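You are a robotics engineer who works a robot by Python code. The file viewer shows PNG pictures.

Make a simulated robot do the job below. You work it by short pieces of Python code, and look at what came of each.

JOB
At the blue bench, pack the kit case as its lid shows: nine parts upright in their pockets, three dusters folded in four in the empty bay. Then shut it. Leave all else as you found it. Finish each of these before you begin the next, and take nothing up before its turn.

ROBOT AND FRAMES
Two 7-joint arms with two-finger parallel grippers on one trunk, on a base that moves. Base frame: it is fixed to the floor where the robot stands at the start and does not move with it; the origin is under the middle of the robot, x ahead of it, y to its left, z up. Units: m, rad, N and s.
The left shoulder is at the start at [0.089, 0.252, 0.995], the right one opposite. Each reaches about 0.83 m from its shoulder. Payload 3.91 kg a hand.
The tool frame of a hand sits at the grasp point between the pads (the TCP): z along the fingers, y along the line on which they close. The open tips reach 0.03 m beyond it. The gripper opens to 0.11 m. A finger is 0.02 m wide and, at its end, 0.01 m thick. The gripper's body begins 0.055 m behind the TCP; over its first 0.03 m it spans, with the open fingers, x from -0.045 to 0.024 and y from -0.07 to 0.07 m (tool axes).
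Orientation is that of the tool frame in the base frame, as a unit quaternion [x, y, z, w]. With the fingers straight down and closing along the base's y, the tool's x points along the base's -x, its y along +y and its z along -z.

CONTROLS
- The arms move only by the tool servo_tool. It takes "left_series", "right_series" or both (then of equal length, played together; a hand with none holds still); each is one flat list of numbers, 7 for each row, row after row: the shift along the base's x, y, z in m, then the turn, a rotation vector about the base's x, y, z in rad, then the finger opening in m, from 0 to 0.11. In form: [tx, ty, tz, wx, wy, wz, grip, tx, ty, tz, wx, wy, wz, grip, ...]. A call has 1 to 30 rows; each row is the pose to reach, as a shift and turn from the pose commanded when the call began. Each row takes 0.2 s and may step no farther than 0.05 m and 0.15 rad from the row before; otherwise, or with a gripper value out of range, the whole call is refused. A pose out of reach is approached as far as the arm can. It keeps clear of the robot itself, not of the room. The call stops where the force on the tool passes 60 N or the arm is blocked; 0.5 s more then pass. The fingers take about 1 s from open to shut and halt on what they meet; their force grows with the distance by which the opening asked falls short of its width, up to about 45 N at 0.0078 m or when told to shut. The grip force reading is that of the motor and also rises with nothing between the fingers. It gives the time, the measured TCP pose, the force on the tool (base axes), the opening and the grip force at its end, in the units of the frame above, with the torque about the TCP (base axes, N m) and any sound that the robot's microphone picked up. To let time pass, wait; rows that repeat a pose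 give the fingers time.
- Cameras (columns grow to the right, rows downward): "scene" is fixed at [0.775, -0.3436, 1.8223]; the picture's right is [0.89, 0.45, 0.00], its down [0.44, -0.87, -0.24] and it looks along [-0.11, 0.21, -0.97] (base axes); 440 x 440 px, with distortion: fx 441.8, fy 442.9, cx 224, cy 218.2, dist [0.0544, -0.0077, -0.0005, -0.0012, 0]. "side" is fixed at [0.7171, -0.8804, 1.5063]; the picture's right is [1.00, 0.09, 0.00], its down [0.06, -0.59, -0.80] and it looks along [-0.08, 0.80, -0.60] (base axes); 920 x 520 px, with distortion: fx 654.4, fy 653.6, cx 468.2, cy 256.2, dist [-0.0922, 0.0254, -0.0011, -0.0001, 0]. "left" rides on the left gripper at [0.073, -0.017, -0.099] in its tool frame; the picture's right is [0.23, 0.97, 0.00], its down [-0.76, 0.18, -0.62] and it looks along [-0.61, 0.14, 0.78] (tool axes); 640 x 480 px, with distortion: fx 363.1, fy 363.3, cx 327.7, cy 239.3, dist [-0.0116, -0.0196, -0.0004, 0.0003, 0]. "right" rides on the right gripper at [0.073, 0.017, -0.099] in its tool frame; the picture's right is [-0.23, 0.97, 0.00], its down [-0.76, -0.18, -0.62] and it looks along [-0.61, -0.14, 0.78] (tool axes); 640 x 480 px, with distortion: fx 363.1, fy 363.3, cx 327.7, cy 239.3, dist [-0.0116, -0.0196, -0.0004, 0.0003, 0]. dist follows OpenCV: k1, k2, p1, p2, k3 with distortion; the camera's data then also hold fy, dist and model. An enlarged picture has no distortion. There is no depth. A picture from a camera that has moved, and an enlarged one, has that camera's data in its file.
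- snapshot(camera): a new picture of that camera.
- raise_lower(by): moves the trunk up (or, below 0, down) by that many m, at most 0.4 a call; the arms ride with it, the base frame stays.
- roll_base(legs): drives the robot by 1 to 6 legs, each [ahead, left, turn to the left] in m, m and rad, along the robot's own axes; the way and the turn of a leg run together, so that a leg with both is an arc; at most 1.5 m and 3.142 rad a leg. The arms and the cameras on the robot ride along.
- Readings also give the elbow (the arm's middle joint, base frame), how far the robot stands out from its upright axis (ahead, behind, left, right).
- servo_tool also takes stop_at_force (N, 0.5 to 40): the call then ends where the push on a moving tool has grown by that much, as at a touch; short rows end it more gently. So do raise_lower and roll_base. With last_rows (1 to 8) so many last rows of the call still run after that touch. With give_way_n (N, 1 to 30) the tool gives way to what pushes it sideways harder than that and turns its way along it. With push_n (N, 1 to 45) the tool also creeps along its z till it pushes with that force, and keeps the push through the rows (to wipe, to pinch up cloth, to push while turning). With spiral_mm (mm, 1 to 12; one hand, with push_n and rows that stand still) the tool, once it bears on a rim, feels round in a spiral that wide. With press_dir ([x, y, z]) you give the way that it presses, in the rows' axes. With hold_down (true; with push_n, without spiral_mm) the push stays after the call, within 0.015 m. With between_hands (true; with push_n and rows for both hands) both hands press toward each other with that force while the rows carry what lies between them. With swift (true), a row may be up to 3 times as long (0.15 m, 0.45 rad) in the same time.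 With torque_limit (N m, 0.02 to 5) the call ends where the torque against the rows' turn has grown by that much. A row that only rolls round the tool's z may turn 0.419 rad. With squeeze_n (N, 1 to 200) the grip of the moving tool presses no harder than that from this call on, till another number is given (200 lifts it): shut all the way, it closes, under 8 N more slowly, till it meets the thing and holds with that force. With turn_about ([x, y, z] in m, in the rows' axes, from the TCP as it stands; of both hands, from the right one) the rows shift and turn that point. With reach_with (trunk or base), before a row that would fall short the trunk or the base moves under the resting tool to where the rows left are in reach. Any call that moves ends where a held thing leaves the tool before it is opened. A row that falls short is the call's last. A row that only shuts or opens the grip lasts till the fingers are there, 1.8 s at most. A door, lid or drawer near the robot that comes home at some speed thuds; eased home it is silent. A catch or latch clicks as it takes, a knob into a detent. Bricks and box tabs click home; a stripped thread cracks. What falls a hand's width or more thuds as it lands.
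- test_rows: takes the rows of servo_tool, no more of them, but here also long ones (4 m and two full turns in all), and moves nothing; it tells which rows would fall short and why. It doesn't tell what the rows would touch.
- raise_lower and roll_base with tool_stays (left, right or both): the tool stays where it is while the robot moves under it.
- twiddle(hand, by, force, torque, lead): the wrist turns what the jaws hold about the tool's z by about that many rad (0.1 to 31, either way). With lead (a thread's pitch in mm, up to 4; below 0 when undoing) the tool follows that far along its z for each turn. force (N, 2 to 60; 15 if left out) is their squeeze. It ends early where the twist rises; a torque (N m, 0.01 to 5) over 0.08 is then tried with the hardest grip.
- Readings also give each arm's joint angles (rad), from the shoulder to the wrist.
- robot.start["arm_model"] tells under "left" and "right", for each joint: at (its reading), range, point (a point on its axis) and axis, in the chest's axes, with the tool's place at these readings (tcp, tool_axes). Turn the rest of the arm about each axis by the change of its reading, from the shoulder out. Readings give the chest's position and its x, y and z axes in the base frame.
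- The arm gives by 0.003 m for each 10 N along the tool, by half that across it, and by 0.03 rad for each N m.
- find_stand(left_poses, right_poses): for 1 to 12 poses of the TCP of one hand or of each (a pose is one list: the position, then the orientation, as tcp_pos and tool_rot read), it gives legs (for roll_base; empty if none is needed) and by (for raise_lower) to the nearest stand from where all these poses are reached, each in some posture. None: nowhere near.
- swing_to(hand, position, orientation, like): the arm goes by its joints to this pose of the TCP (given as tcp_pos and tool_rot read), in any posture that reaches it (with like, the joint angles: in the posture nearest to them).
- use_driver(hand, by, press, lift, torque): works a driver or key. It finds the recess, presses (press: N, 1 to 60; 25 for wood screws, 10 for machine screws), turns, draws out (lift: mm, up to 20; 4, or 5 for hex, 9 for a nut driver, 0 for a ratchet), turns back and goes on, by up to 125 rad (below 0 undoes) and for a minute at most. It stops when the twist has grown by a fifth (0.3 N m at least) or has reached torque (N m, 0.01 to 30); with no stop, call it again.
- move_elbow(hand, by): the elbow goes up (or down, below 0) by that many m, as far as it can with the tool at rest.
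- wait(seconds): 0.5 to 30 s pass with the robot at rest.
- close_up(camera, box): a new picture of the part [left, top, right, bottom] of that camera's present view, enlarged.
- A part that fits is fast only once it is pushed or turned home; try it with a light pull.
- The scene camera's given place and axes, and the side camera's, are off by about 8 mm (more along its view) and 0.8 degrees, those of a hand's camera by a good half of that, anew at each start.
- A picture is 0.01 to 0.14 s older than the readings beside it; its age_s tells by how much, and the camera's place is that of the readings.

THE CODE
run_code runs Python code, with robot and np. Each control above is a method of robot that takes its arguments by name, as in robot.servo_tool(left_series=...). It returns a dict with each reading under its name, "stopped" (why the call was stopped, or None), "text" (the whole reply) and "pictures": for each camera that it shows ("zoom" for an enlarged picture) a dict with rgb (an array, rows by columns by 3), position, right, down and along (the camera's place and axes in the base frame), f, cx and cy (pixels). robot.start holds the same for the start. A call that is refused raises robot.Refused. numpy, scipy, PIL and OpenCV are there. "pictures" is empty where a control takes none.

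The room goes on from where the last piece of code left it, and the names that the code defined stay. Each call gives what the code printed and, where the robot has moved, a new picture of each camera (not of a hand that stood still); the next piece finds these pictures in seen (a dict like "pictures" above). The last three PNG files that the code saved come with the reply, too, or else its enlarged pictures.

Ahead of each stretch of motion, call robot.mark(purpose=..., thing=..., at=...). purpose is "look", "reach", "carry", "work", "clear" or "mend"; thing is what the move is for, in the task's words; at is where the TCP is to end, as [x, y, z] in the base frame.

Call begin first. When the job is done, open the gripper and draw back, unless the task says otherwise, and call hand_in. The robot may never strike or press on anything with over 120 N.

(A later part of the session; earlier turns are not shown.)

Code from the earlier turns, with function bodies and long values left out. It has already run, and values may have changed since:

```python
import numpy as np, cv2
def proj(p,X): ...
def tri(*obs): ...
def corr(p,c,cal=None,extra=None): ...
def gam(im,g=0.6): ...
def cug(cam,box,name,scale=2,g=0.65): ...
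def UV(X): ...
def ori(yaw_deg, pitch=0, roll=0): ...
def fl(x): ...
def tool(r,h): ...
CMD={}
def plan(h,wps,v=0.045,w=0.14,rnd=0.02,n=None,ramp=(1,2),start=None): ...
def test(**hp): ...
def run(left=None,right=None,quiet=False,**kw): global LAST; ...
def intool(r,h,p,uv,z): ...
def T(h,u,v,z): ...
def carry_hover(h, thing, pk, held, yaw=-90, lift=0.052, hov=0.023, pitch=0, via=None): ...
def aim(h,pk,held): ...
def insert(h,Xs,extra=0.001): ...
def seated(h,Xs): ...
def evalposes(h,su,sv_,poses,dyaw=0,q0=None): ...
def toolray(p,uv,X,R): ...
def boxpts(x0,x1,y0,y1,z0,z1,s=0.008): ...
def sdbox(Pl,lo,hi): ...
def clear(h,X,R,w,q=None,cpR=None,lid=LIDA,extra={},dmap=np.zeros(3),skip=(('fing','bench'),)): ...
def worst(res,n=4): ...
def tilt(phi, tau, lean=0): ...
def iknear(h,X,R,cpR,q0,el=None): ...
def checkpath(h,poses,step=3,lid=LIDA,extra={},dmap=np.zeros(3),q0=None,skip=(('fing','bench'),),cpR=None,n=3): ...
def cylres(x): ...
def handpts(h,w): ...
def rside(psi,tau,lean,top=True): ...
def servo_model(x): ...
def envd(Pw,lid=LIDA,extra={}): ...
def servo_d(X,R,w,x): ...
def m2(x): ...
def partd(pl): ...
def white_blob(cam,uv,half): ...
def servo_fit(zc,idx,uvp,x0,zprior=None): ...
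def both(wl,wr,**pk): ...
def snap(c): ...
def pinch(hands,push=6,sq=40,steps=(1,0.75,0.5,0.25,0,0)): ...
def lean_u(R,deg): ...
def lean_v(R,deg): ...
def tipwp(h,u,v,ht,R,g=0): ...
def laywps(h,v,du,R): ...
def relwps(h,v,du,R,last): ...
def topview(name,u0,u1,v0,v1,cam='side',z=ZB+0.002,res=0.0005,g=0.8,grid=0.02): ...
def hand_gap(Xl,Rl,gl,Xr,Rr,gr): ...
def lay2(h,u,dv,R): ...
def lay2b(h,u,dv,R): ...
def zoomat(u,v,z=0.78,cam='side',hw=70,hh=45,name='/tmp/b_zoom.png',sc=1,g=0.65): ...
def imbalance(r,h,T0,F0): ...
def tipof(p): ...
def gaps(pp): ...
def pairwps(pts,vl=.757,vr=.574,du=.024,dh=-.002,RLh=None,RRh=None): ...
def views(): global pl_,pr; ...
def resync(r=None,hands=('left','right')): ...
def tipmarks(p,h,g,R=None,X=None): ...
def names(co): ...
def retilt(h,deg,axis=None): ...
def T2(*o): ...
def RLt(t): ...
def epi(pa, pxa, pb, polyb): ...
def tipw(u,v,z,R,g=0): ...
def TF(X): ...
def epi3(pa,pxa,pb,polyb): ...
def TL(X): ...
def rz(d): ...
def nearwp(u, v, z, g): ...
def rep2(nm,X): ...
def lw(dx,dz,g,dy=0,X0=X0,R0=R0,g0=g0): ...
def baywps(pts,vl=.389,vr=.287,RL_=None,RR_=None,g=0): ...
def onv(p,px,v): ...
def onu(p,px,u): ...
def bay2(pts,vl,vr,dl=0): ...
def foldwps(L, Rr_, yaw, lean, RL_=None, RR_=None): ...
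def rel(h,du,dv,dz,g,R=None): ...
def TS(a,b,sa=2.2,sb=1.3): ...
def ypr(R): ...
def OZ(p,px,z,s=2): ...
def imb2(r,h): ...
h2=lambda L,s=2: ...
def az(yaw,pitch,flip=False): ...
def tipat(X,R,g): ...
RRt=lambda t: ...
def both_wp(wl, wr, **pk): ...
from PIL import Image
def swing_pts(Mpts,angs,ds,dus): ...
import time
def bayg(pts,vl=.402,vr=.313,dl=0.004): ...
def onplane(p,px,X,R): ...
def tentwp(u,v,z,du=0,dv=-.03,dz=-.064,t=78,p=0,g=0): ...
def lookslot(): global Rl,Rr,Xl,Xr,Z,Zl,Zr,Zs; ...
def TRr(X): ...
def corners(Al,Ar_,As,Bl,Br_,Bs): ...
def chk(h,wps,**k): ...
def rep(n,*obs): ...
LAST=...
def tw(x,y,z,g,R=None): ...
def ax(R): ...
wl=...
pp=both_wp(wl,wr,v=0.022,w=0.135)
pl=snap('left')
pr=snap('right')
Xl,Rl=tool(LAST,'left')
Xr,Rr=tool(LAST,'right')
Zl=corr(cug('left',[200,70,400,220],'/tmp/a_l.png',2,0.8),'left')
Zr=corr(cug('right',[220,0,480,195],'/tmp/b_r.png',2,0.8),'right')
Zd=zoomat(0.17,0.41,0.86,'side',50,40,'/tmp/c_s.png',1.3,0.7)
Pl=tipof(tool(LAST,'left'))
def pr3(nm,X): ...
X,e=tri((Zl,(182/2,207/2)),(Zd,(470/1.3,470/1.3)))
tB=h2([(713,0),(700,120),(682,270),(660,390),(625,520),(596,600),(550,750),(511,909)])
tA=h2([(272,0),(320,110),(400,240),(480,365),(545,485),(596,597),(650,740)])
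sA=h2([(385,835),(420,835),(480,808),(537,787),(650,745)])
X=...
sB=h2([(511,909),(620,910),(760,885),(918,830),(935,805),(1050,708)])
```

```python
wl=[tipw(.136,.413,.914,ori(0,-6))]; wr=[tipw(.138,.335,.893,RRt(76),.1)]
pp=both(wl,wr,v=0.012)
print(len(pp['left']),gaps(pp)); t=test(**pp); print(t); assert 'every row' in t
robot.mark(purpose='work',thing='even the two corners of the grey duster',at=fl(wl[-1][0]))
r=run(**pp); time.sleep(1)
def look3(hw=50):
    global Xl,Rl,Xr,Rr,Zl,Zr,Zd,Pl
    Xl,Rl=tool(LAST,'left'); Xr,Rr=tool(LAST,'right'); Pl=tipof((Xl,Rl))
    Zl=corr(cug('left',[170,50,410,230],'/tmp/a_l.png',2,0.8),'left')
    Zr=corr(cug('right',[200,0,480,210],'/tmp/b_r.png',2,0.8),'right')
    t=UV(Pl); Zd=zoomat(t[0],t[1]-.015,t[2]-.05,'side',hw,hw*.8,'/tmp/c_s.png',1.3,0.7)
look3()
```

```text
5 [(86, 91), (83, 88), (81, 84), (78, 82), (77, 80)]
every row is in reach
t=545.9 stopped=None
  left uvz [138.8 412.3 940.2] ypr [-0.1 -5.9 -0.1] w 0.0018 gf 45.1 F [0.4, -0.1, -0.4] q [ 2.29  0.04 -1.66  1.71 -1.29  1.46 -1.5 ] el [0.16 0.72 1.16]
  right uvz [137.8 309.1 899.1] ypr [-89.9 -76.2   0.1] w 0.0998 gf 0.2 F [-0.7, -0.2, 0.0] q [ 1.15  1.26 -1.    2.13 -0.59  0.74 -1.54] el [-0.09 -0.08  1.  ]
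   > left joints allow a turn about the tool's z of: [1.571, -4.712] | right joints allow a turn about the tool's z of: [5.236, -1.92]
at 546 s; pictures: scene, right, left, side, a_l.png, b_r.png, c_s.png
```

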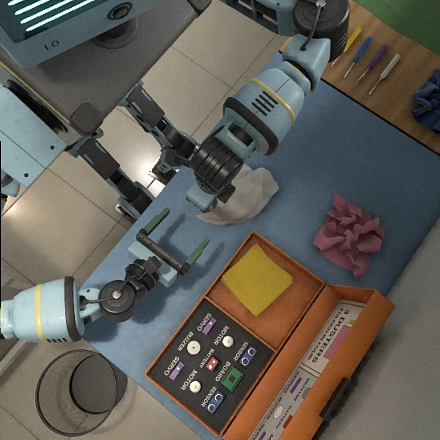

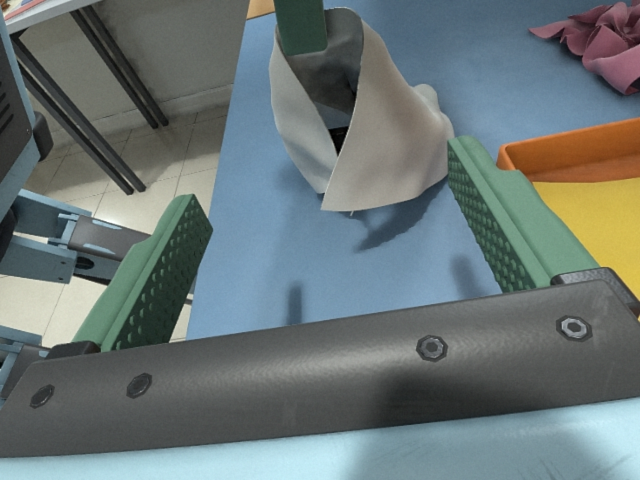

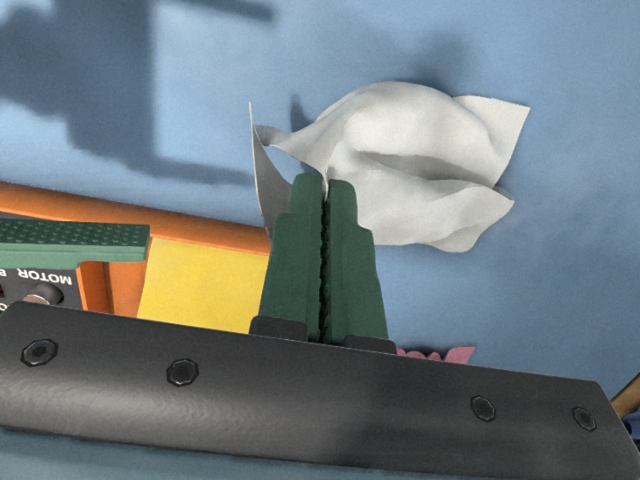

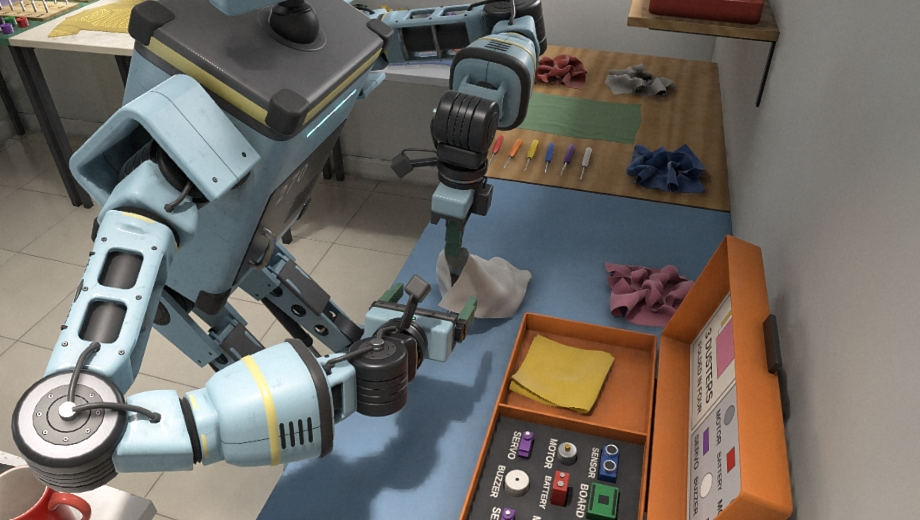

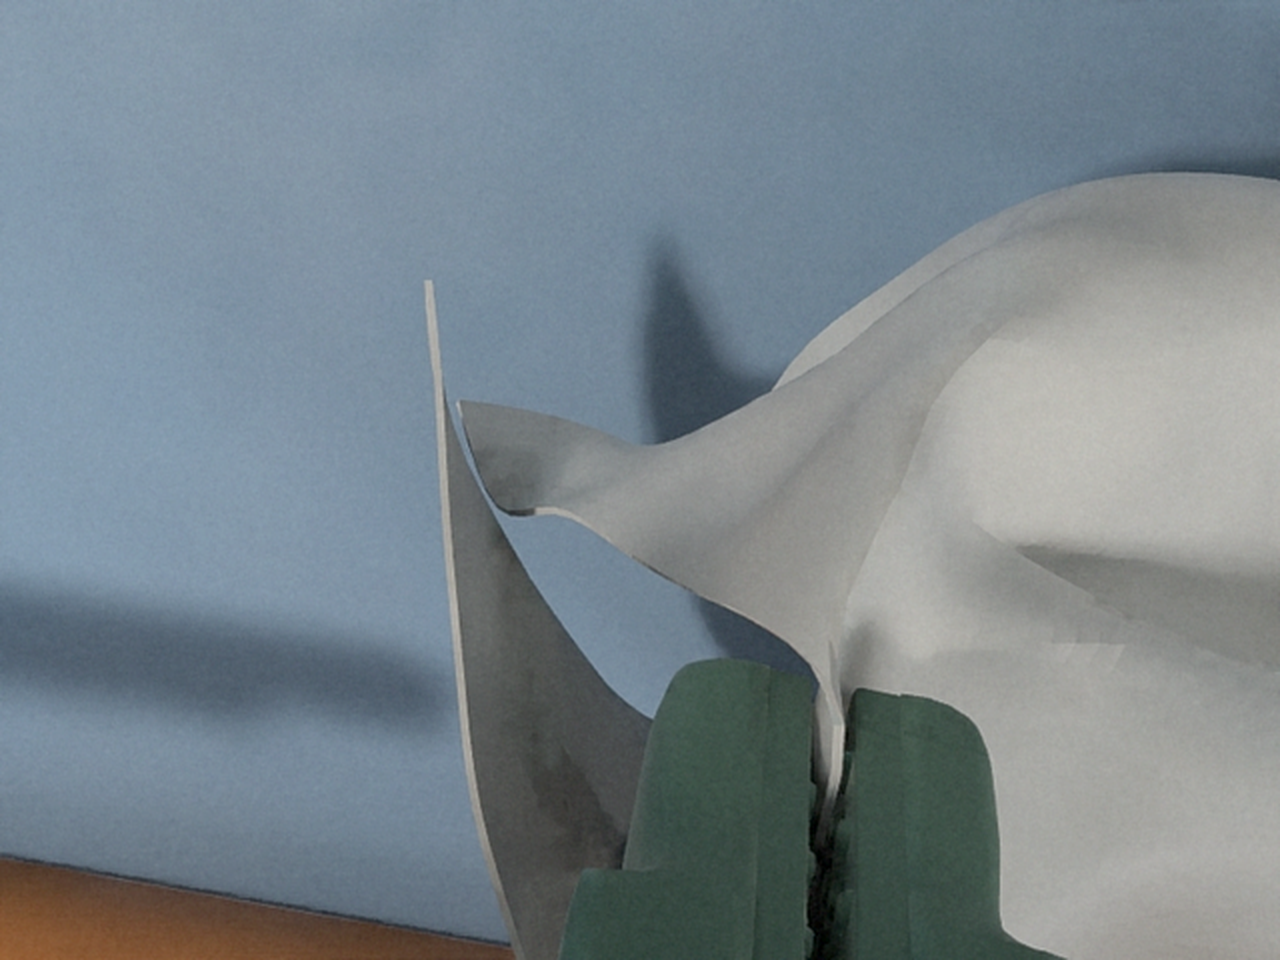

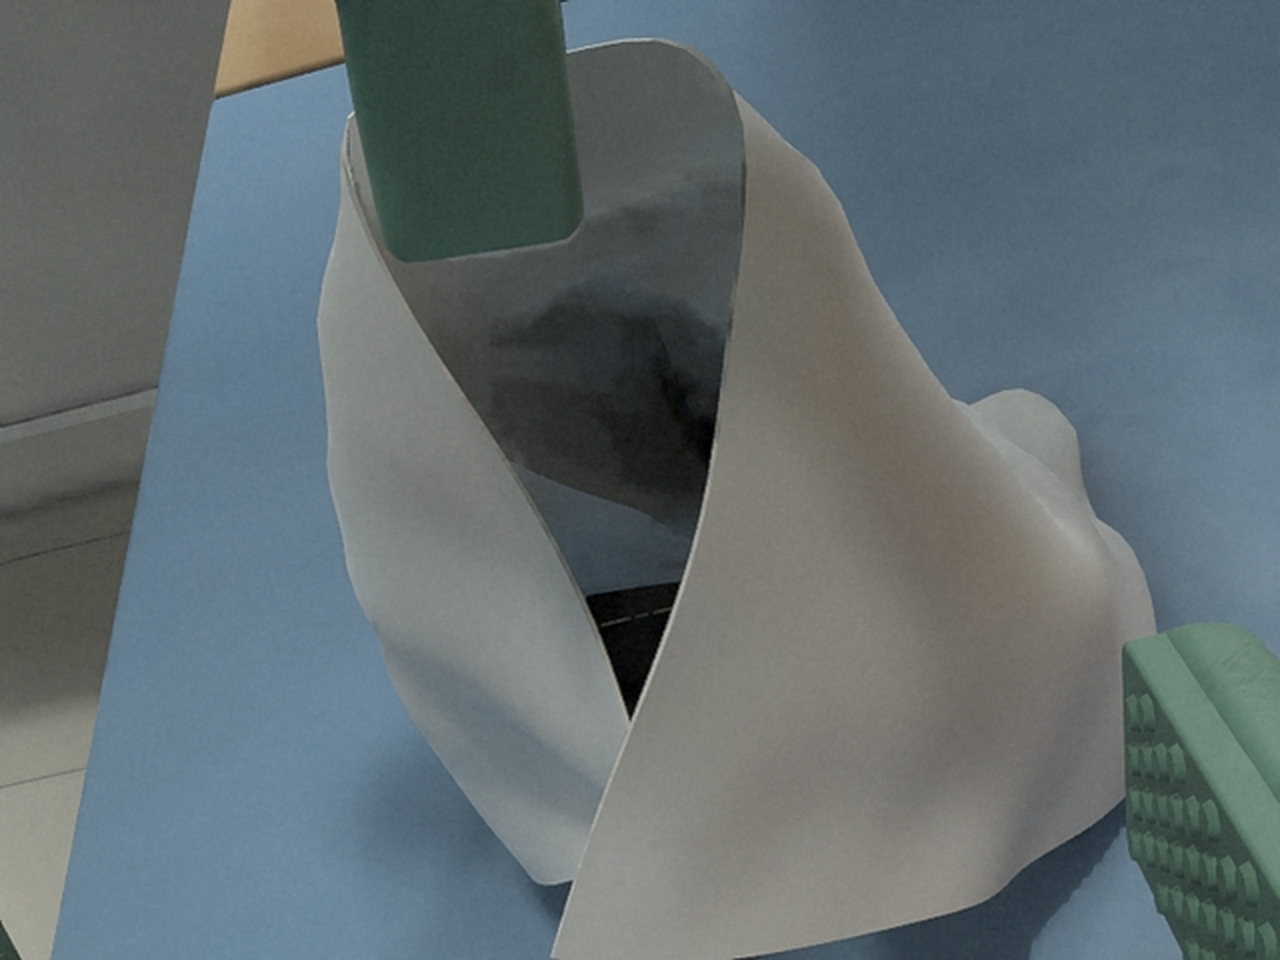

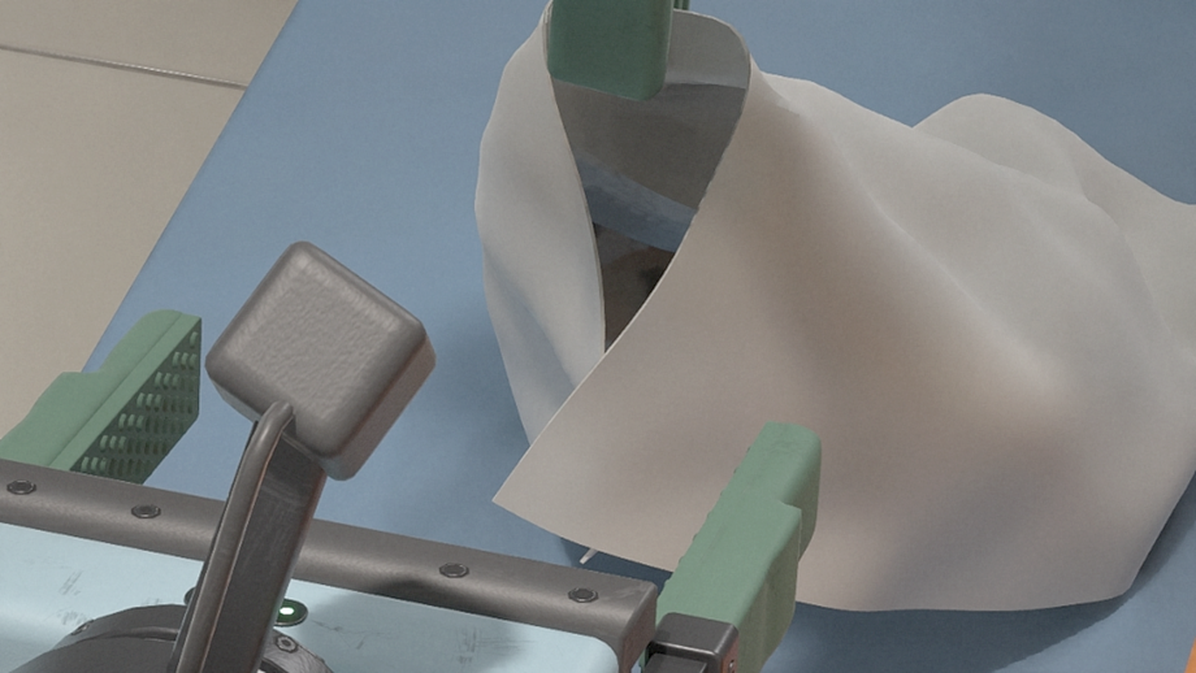

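```python
def c3(nm,l=None,r_=None,d=None):
    obs=[(p,(q[0]/s,q[1]/s)) for p,q,s in ((Zl,l,2),(Zr,r_,2),(Zd,d,1.3)) if q is not None]
    X,e=tri(*obs); print(nm,'rel left tip',np.round((UV(X)-UV(Pl))*1000),round(1000*np.linalg.norm(X-Pl)),'in right',TRr(X),e); return X
c3('A',l=(460,402),d=(582,562)); c3('B',l=(429,282),d=(493,500)); c3('B',l=(429,282),r_=(553,957))
pr=corr(snap('right'),'right'); X,e=tri((Zl,(230,201)),(pr,(351.5,215.5))); pr3('A lr',X); print(e)
```

```text
A rel left tip [  3. -38. -85.] 93 in right [-52.1   1.2  79.8] [0.0003, 0.0003]
B rel left tip [-13. -41. -71.] 83 in right [-39.3 -14.3  73.7] [0.0002, 0.0002]
B rel left tip [-11. -41. -75.] 86 in right [-43.4 -12.2  74.5] [0.0013, 0.0013]
A lr [  7. -38. -92.] 100
[0.0018, 0.0018]
at 546 s; pictures: none, as the robot has not moved
```

```python
L0=UV(tipof(CMD['left']))
def rt(du,dv,dz,g,t=80): return tipw(L0[0]+du,L0[1]+dv,L0[2]+dz,RRt(t),g)
wr=[rt(.006,-.035,-.018,.088,78),rt(.006,.002,-.016,.085)]
pr_=plan('right',wr,v=0.018,w=0.1)+[list(rt(.005,.003,-.017,.066)),list(rt(.004,.003,-.019,.052)),list(rt(.003,.002,-.022,.044))]
print(len(pr_),[int(1000*hand_gap(*CMD['left'],*p)[0]) for p in pr_])
t=test(right=pr_); assert 'every row' in t
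robot.mark(purpose='reach',thing='two corners of the grey duster',at=fl(pr_[-1][0]))
r=run(right=pr_); time.sleep(1)
look3()
```

```text
9 [66, 51, 37, 29, 27, 27, 19, 14, 14]
t=548.2 stopped=None
  right uvz [138.7 388.8 897. ] ypr [-90.1 -80.1  -0.2] w 0.0430 gf 0.0 F [-0.8, -0.2, -0.3] q [ 1.2   1.06 -1.09  2.16 -0.77  0.57 -1.38] el [-0.05 -0.04  0.96]
   > right joints allow a turn about the tool's z of: [5.76, -1.92]
at 549 s; pictures: scene, right, side, a_l.png, b_r.png, c_s.png
```

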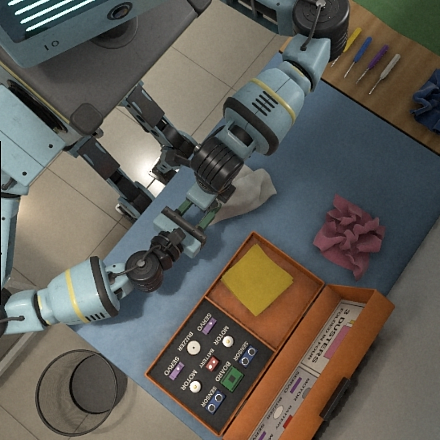

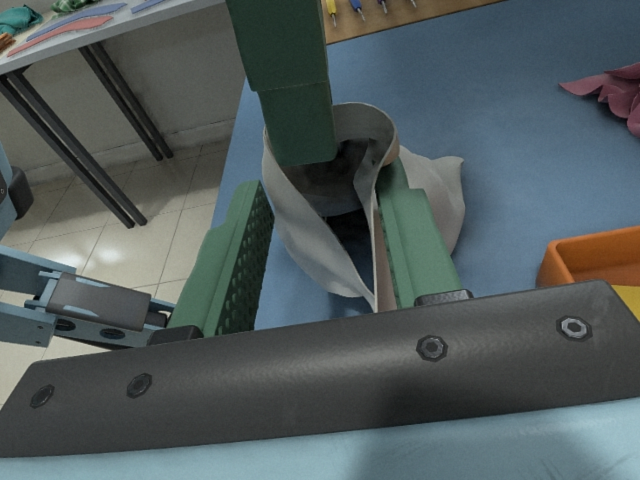

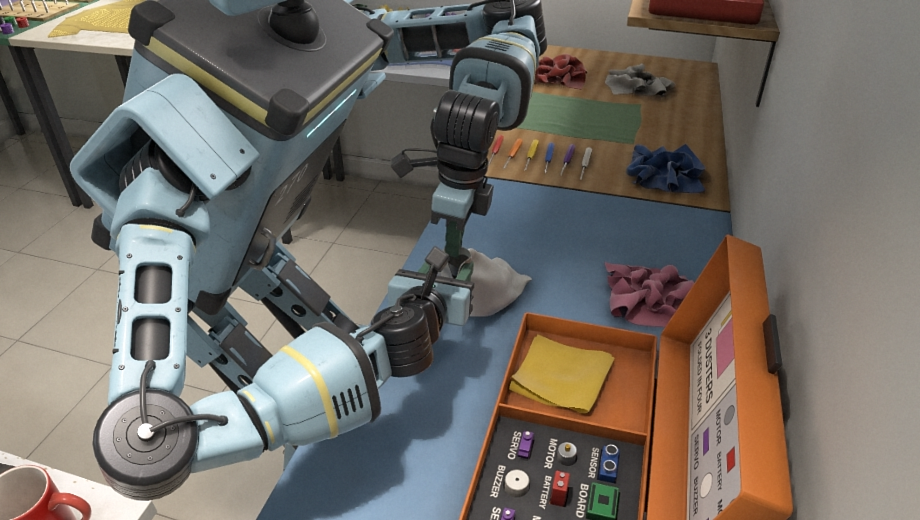

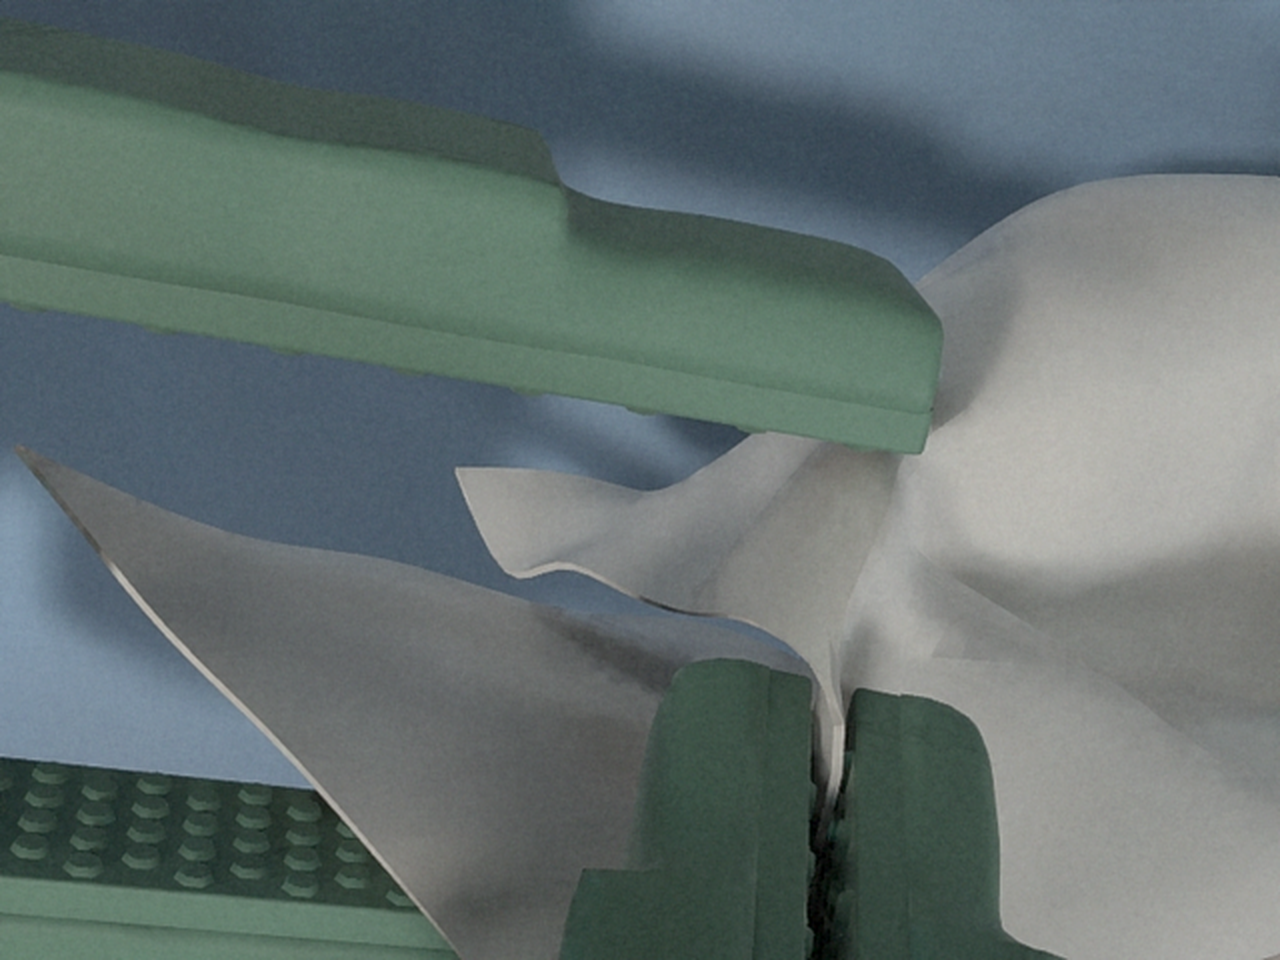

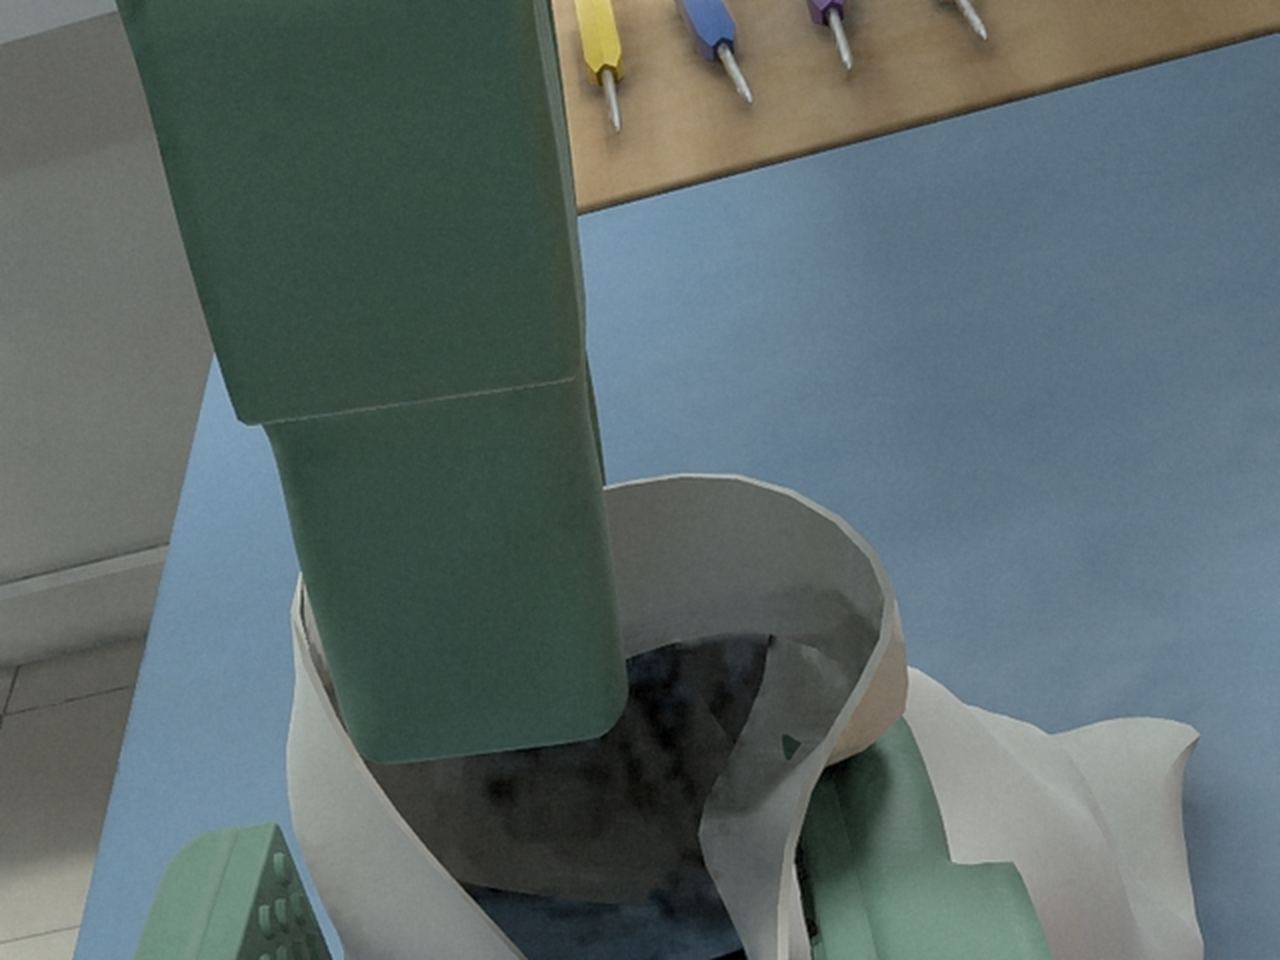

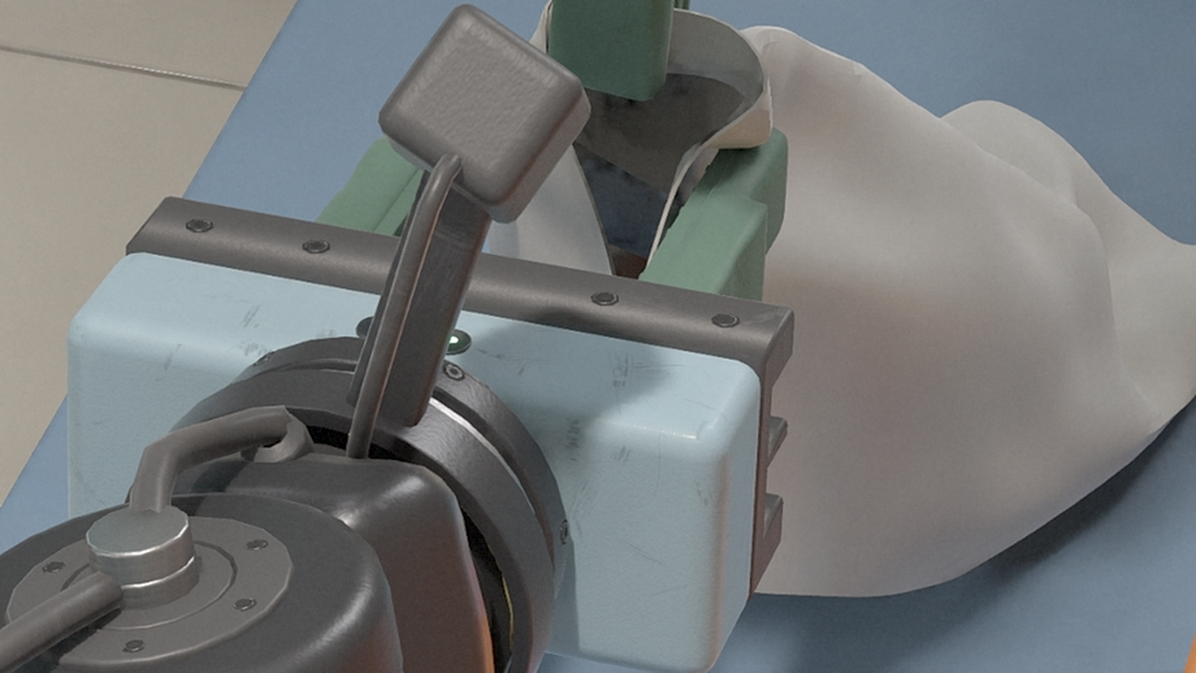

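```python
wl=[tipw(*L0,ori(0,-11)),tipw(*L0,ori(0,-19))]
wr=[rt(.005,-.004,-.032,.054),rt(.004,-.014,-.055,.050)]
pp=both_wp(wl,wr,v=0.008,w=0.06)
print(len(pp['left']),gaps(pp)); t=test(**pp); print(t); assert 'every row' in t
robot.mark(purpose='work',thing='even the two corners of the grey duster',at=fl(wr[-1][0]))
r=run(**pp); time.sleep(1)
lookslot()
```

```text
6 [(18, 26), (26, 33), (33, 40), (39, 47), (43, 53), (46, 56)]
every row is in reach
t=550.5 stopped=None
  left uvz [145.5 412.9 938.8] ypr [  0.1 -19.2   0. ] w 0.0018 gf 45.1 F [-0.1, 0.0, -0.5] q [ 2.2   0.03 -1.62  1.55 -1.13  1.55 -1.64] el [0.16 0.72 1.13]
  right uvz [139.7 372.7 863.1] ypr [-90.3 -80.2  -0.2] w 0.0508 gf 0.1 F [-1.0, 0.0, 0.3] q [ 1.09  1.06 -1.04  2.09 -0.71  0.63 -1.52] el [-0.06 -0.04  0.95]
   > left joints allow a turn about the tool's z of: [1.396, -4.189] | right joints allow a turn about the tool's z of: [5.76, -1.92]
at 551 s; pictures: scene, right, left, side, a_l.png, b_r.png, c_s.png
```

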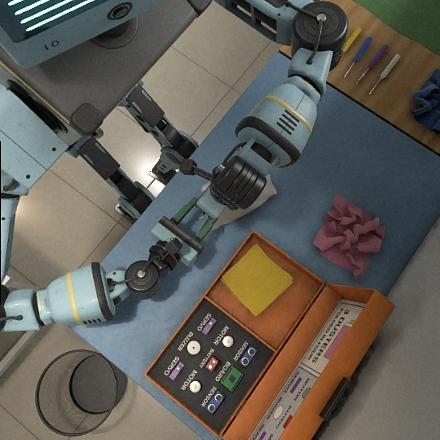

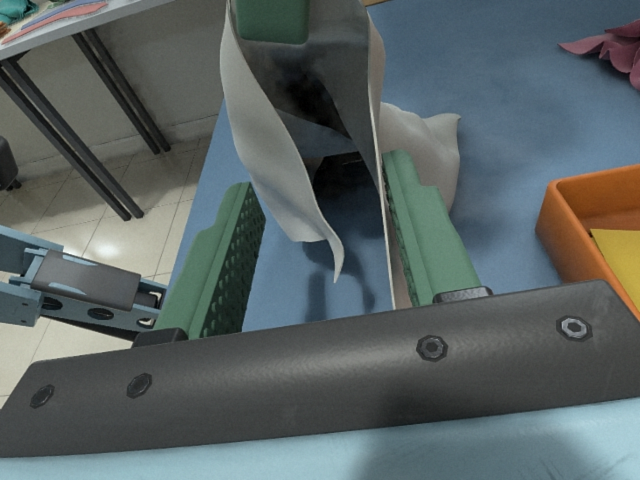

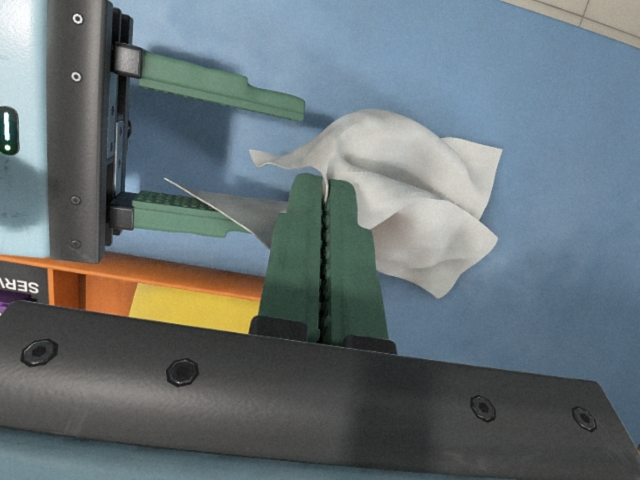

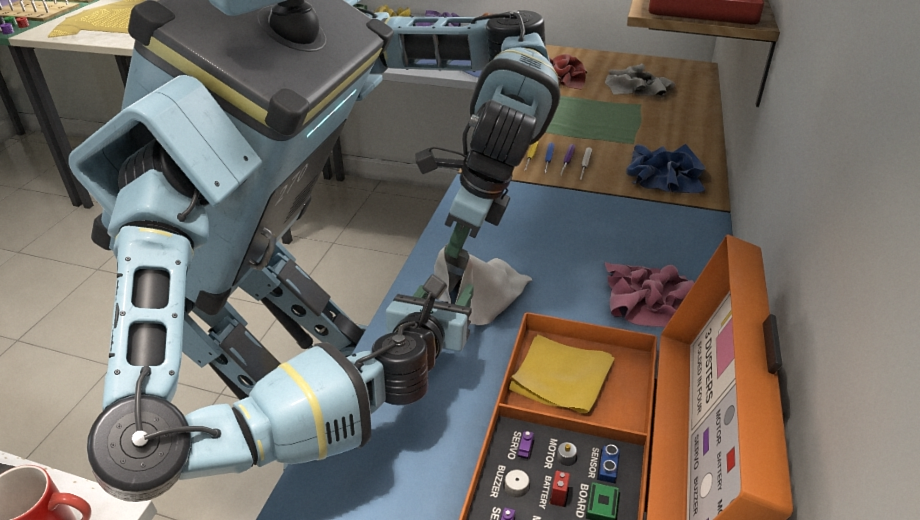

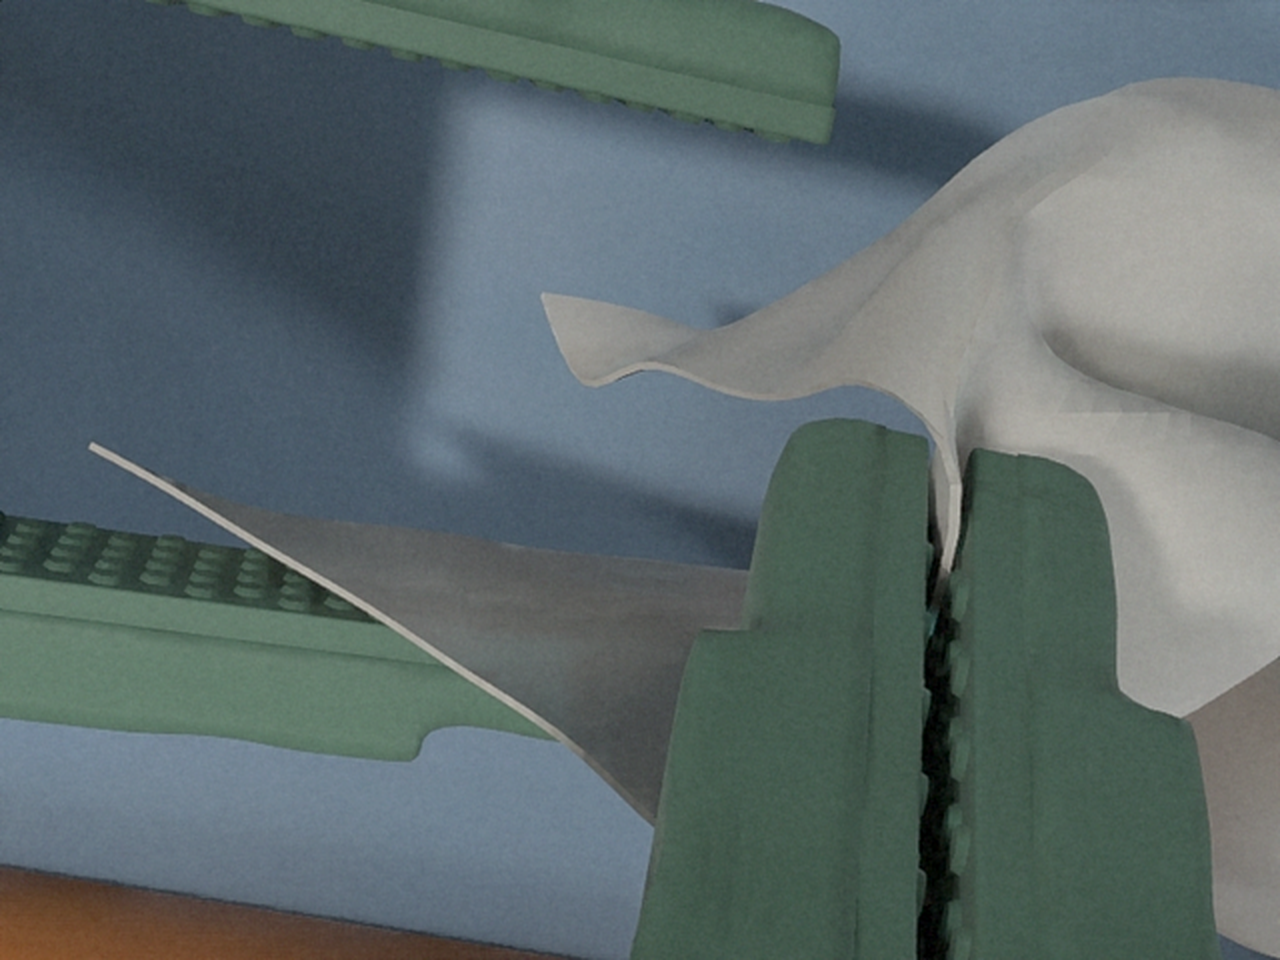

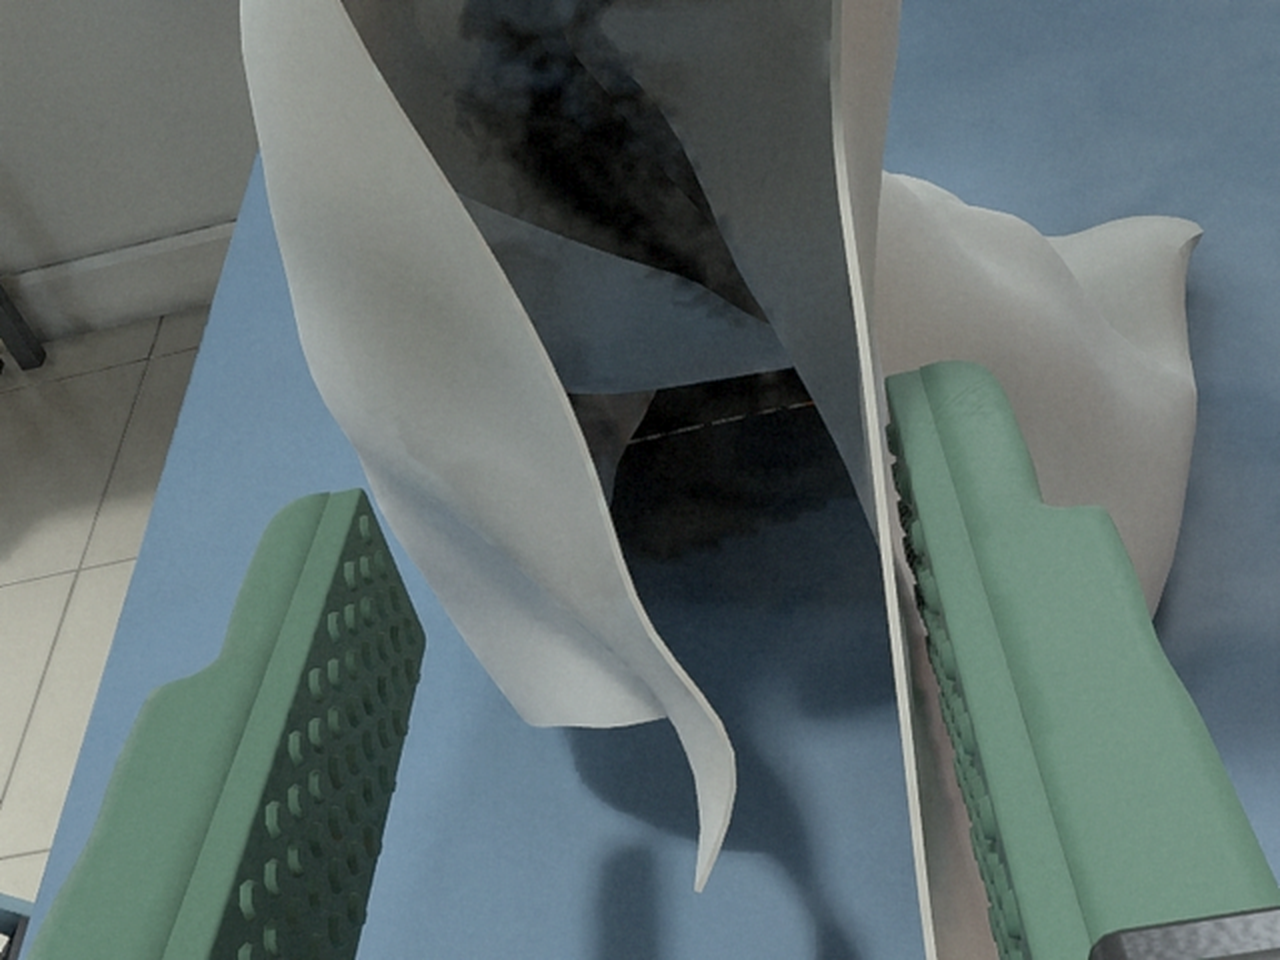

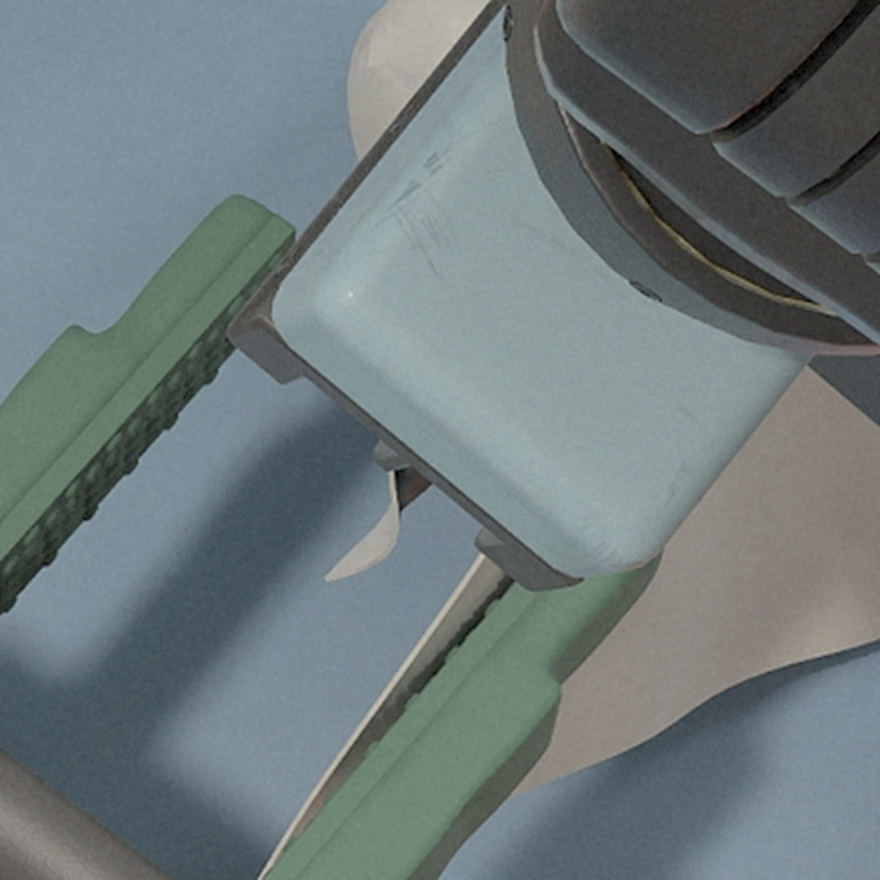

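```python
Pl=tipof((Xl,Rl))
Zs=zoomat(.15,.39,.85,'scene',45,45,'/tmp/c_s.png',2,0.7)
pl=snap('left'); Image.fromarray(gam(pl['rgb'],0.8)).resize((1280,960),Image.LANCZOS).save('/tmp/a_l2.png')
X,e=tri((Zl,(543/2,295/2)),(Zr,(698/2,890/2))); pr3('A',X); print(TRr(X),e)
tA=h2([(345,0),(400,105),(460,195),(530,320),(570,400),(610,520),(640,620),(700,690),(733,750),(730,810),(698,890)])
for p in h2([(930,420),(860,383),(770,398),(655,365),(592,385)]): pr3('A top',epi3(Zl,p,Zr,tA))
tB=h2([(832,0),(838,150),(860,310),(880,500),(905,730),(930,960),(945,1100)])
for p in h2([(650,820),(550,730),(400,628),(250,540),(91,446)]):
    X=epi3(Zl,p,Zr,tB); pr3('B top',X); print(TRr(X))
```

```text
A [ -1. -40. -88.] 96
[-36.4  -3.3   6.9] [0.0013, 0.0013]
A top [-10.  -1.  -7.] 12
A top [ -3.  -4. -65.] 65
A top [ -1. -13. -55.] 57
A top [  4. -26. -92.] 95
A top [  6. -33. -81.] 87
B top [ 29. -17. -11.] 35
[43.3 25.9 16. ]
B top [ 27. -27. -24.] 45
[28.8 24.3  8.2]
B top [ 26. -44. -41.] 65
[ 9.6 22.8 -5.3]
B top [ 24. -62. -55.] 86
[ -8.2  21.3 -20.6]
B top [ 21. -79. -62.] 103
[-17.8  18.3 -36.8]
at 551 s; pictures: c_s.png, a_l2.png
```

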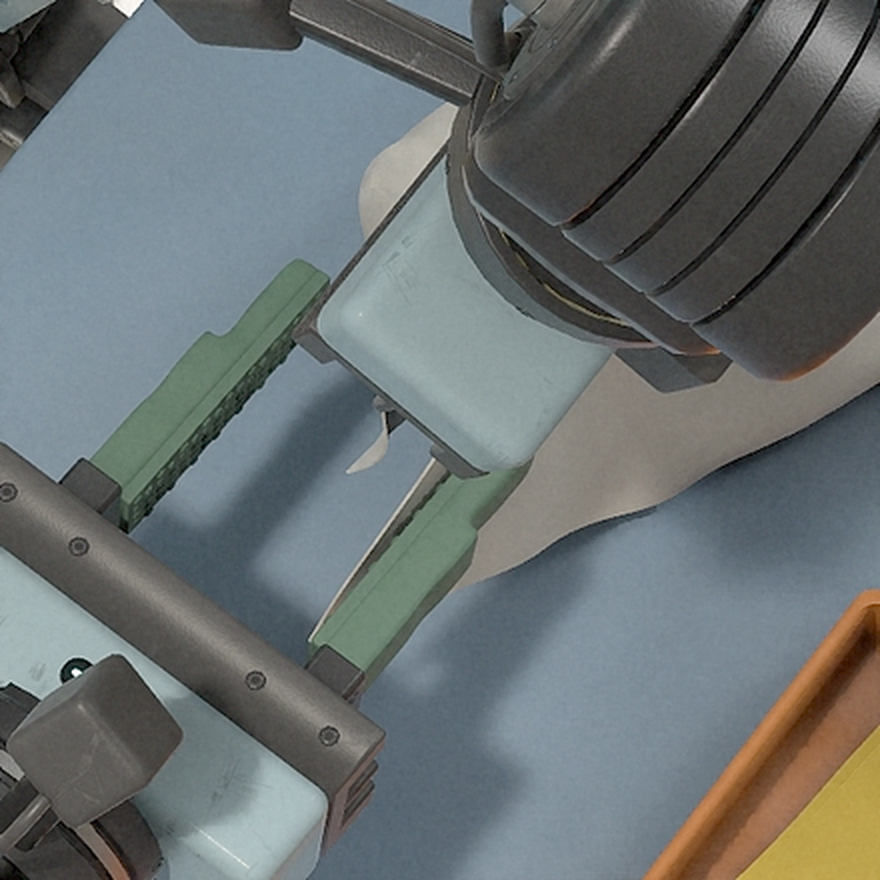

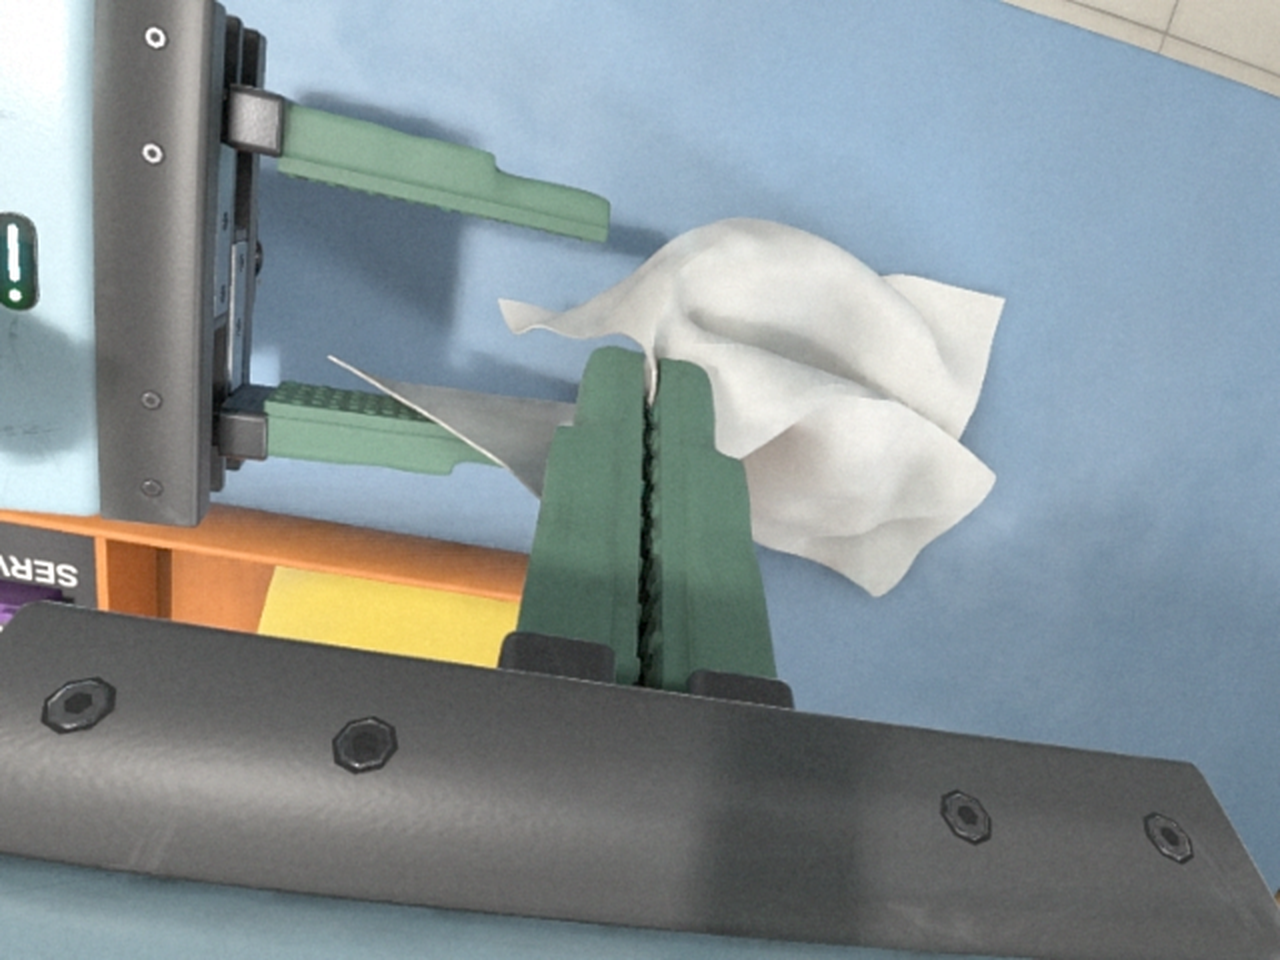

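```python
rows=[list(rt(.008,-.014,-.056,.042)),list(rt(.012,-.014,-.057,.034)),list(rt(.015,-.015,-.058,.026))]
r=run(right=rows); time.sleep(1)
lookslot(); Pl=tipof((Xl,Rl))
```

```text
t=552.1 stopped=None
  right uvz [150.9 371.4 860. ] ypr [-90.6 -80.3  -0.6] w 0.0259 gf 0.0 F [-0.7, -0.5, -0.4] q [ 1.1   1.03 -1.04  2.05 -0.71  0.66 -1.53] el [-0.06 -0.04  0.94]
   > right joints allow a turn about the tool's z of: [5.76, -1.745]
at 552 s; pictures: scene, right, side, a_l.png, b_r.png, c_s.png
```

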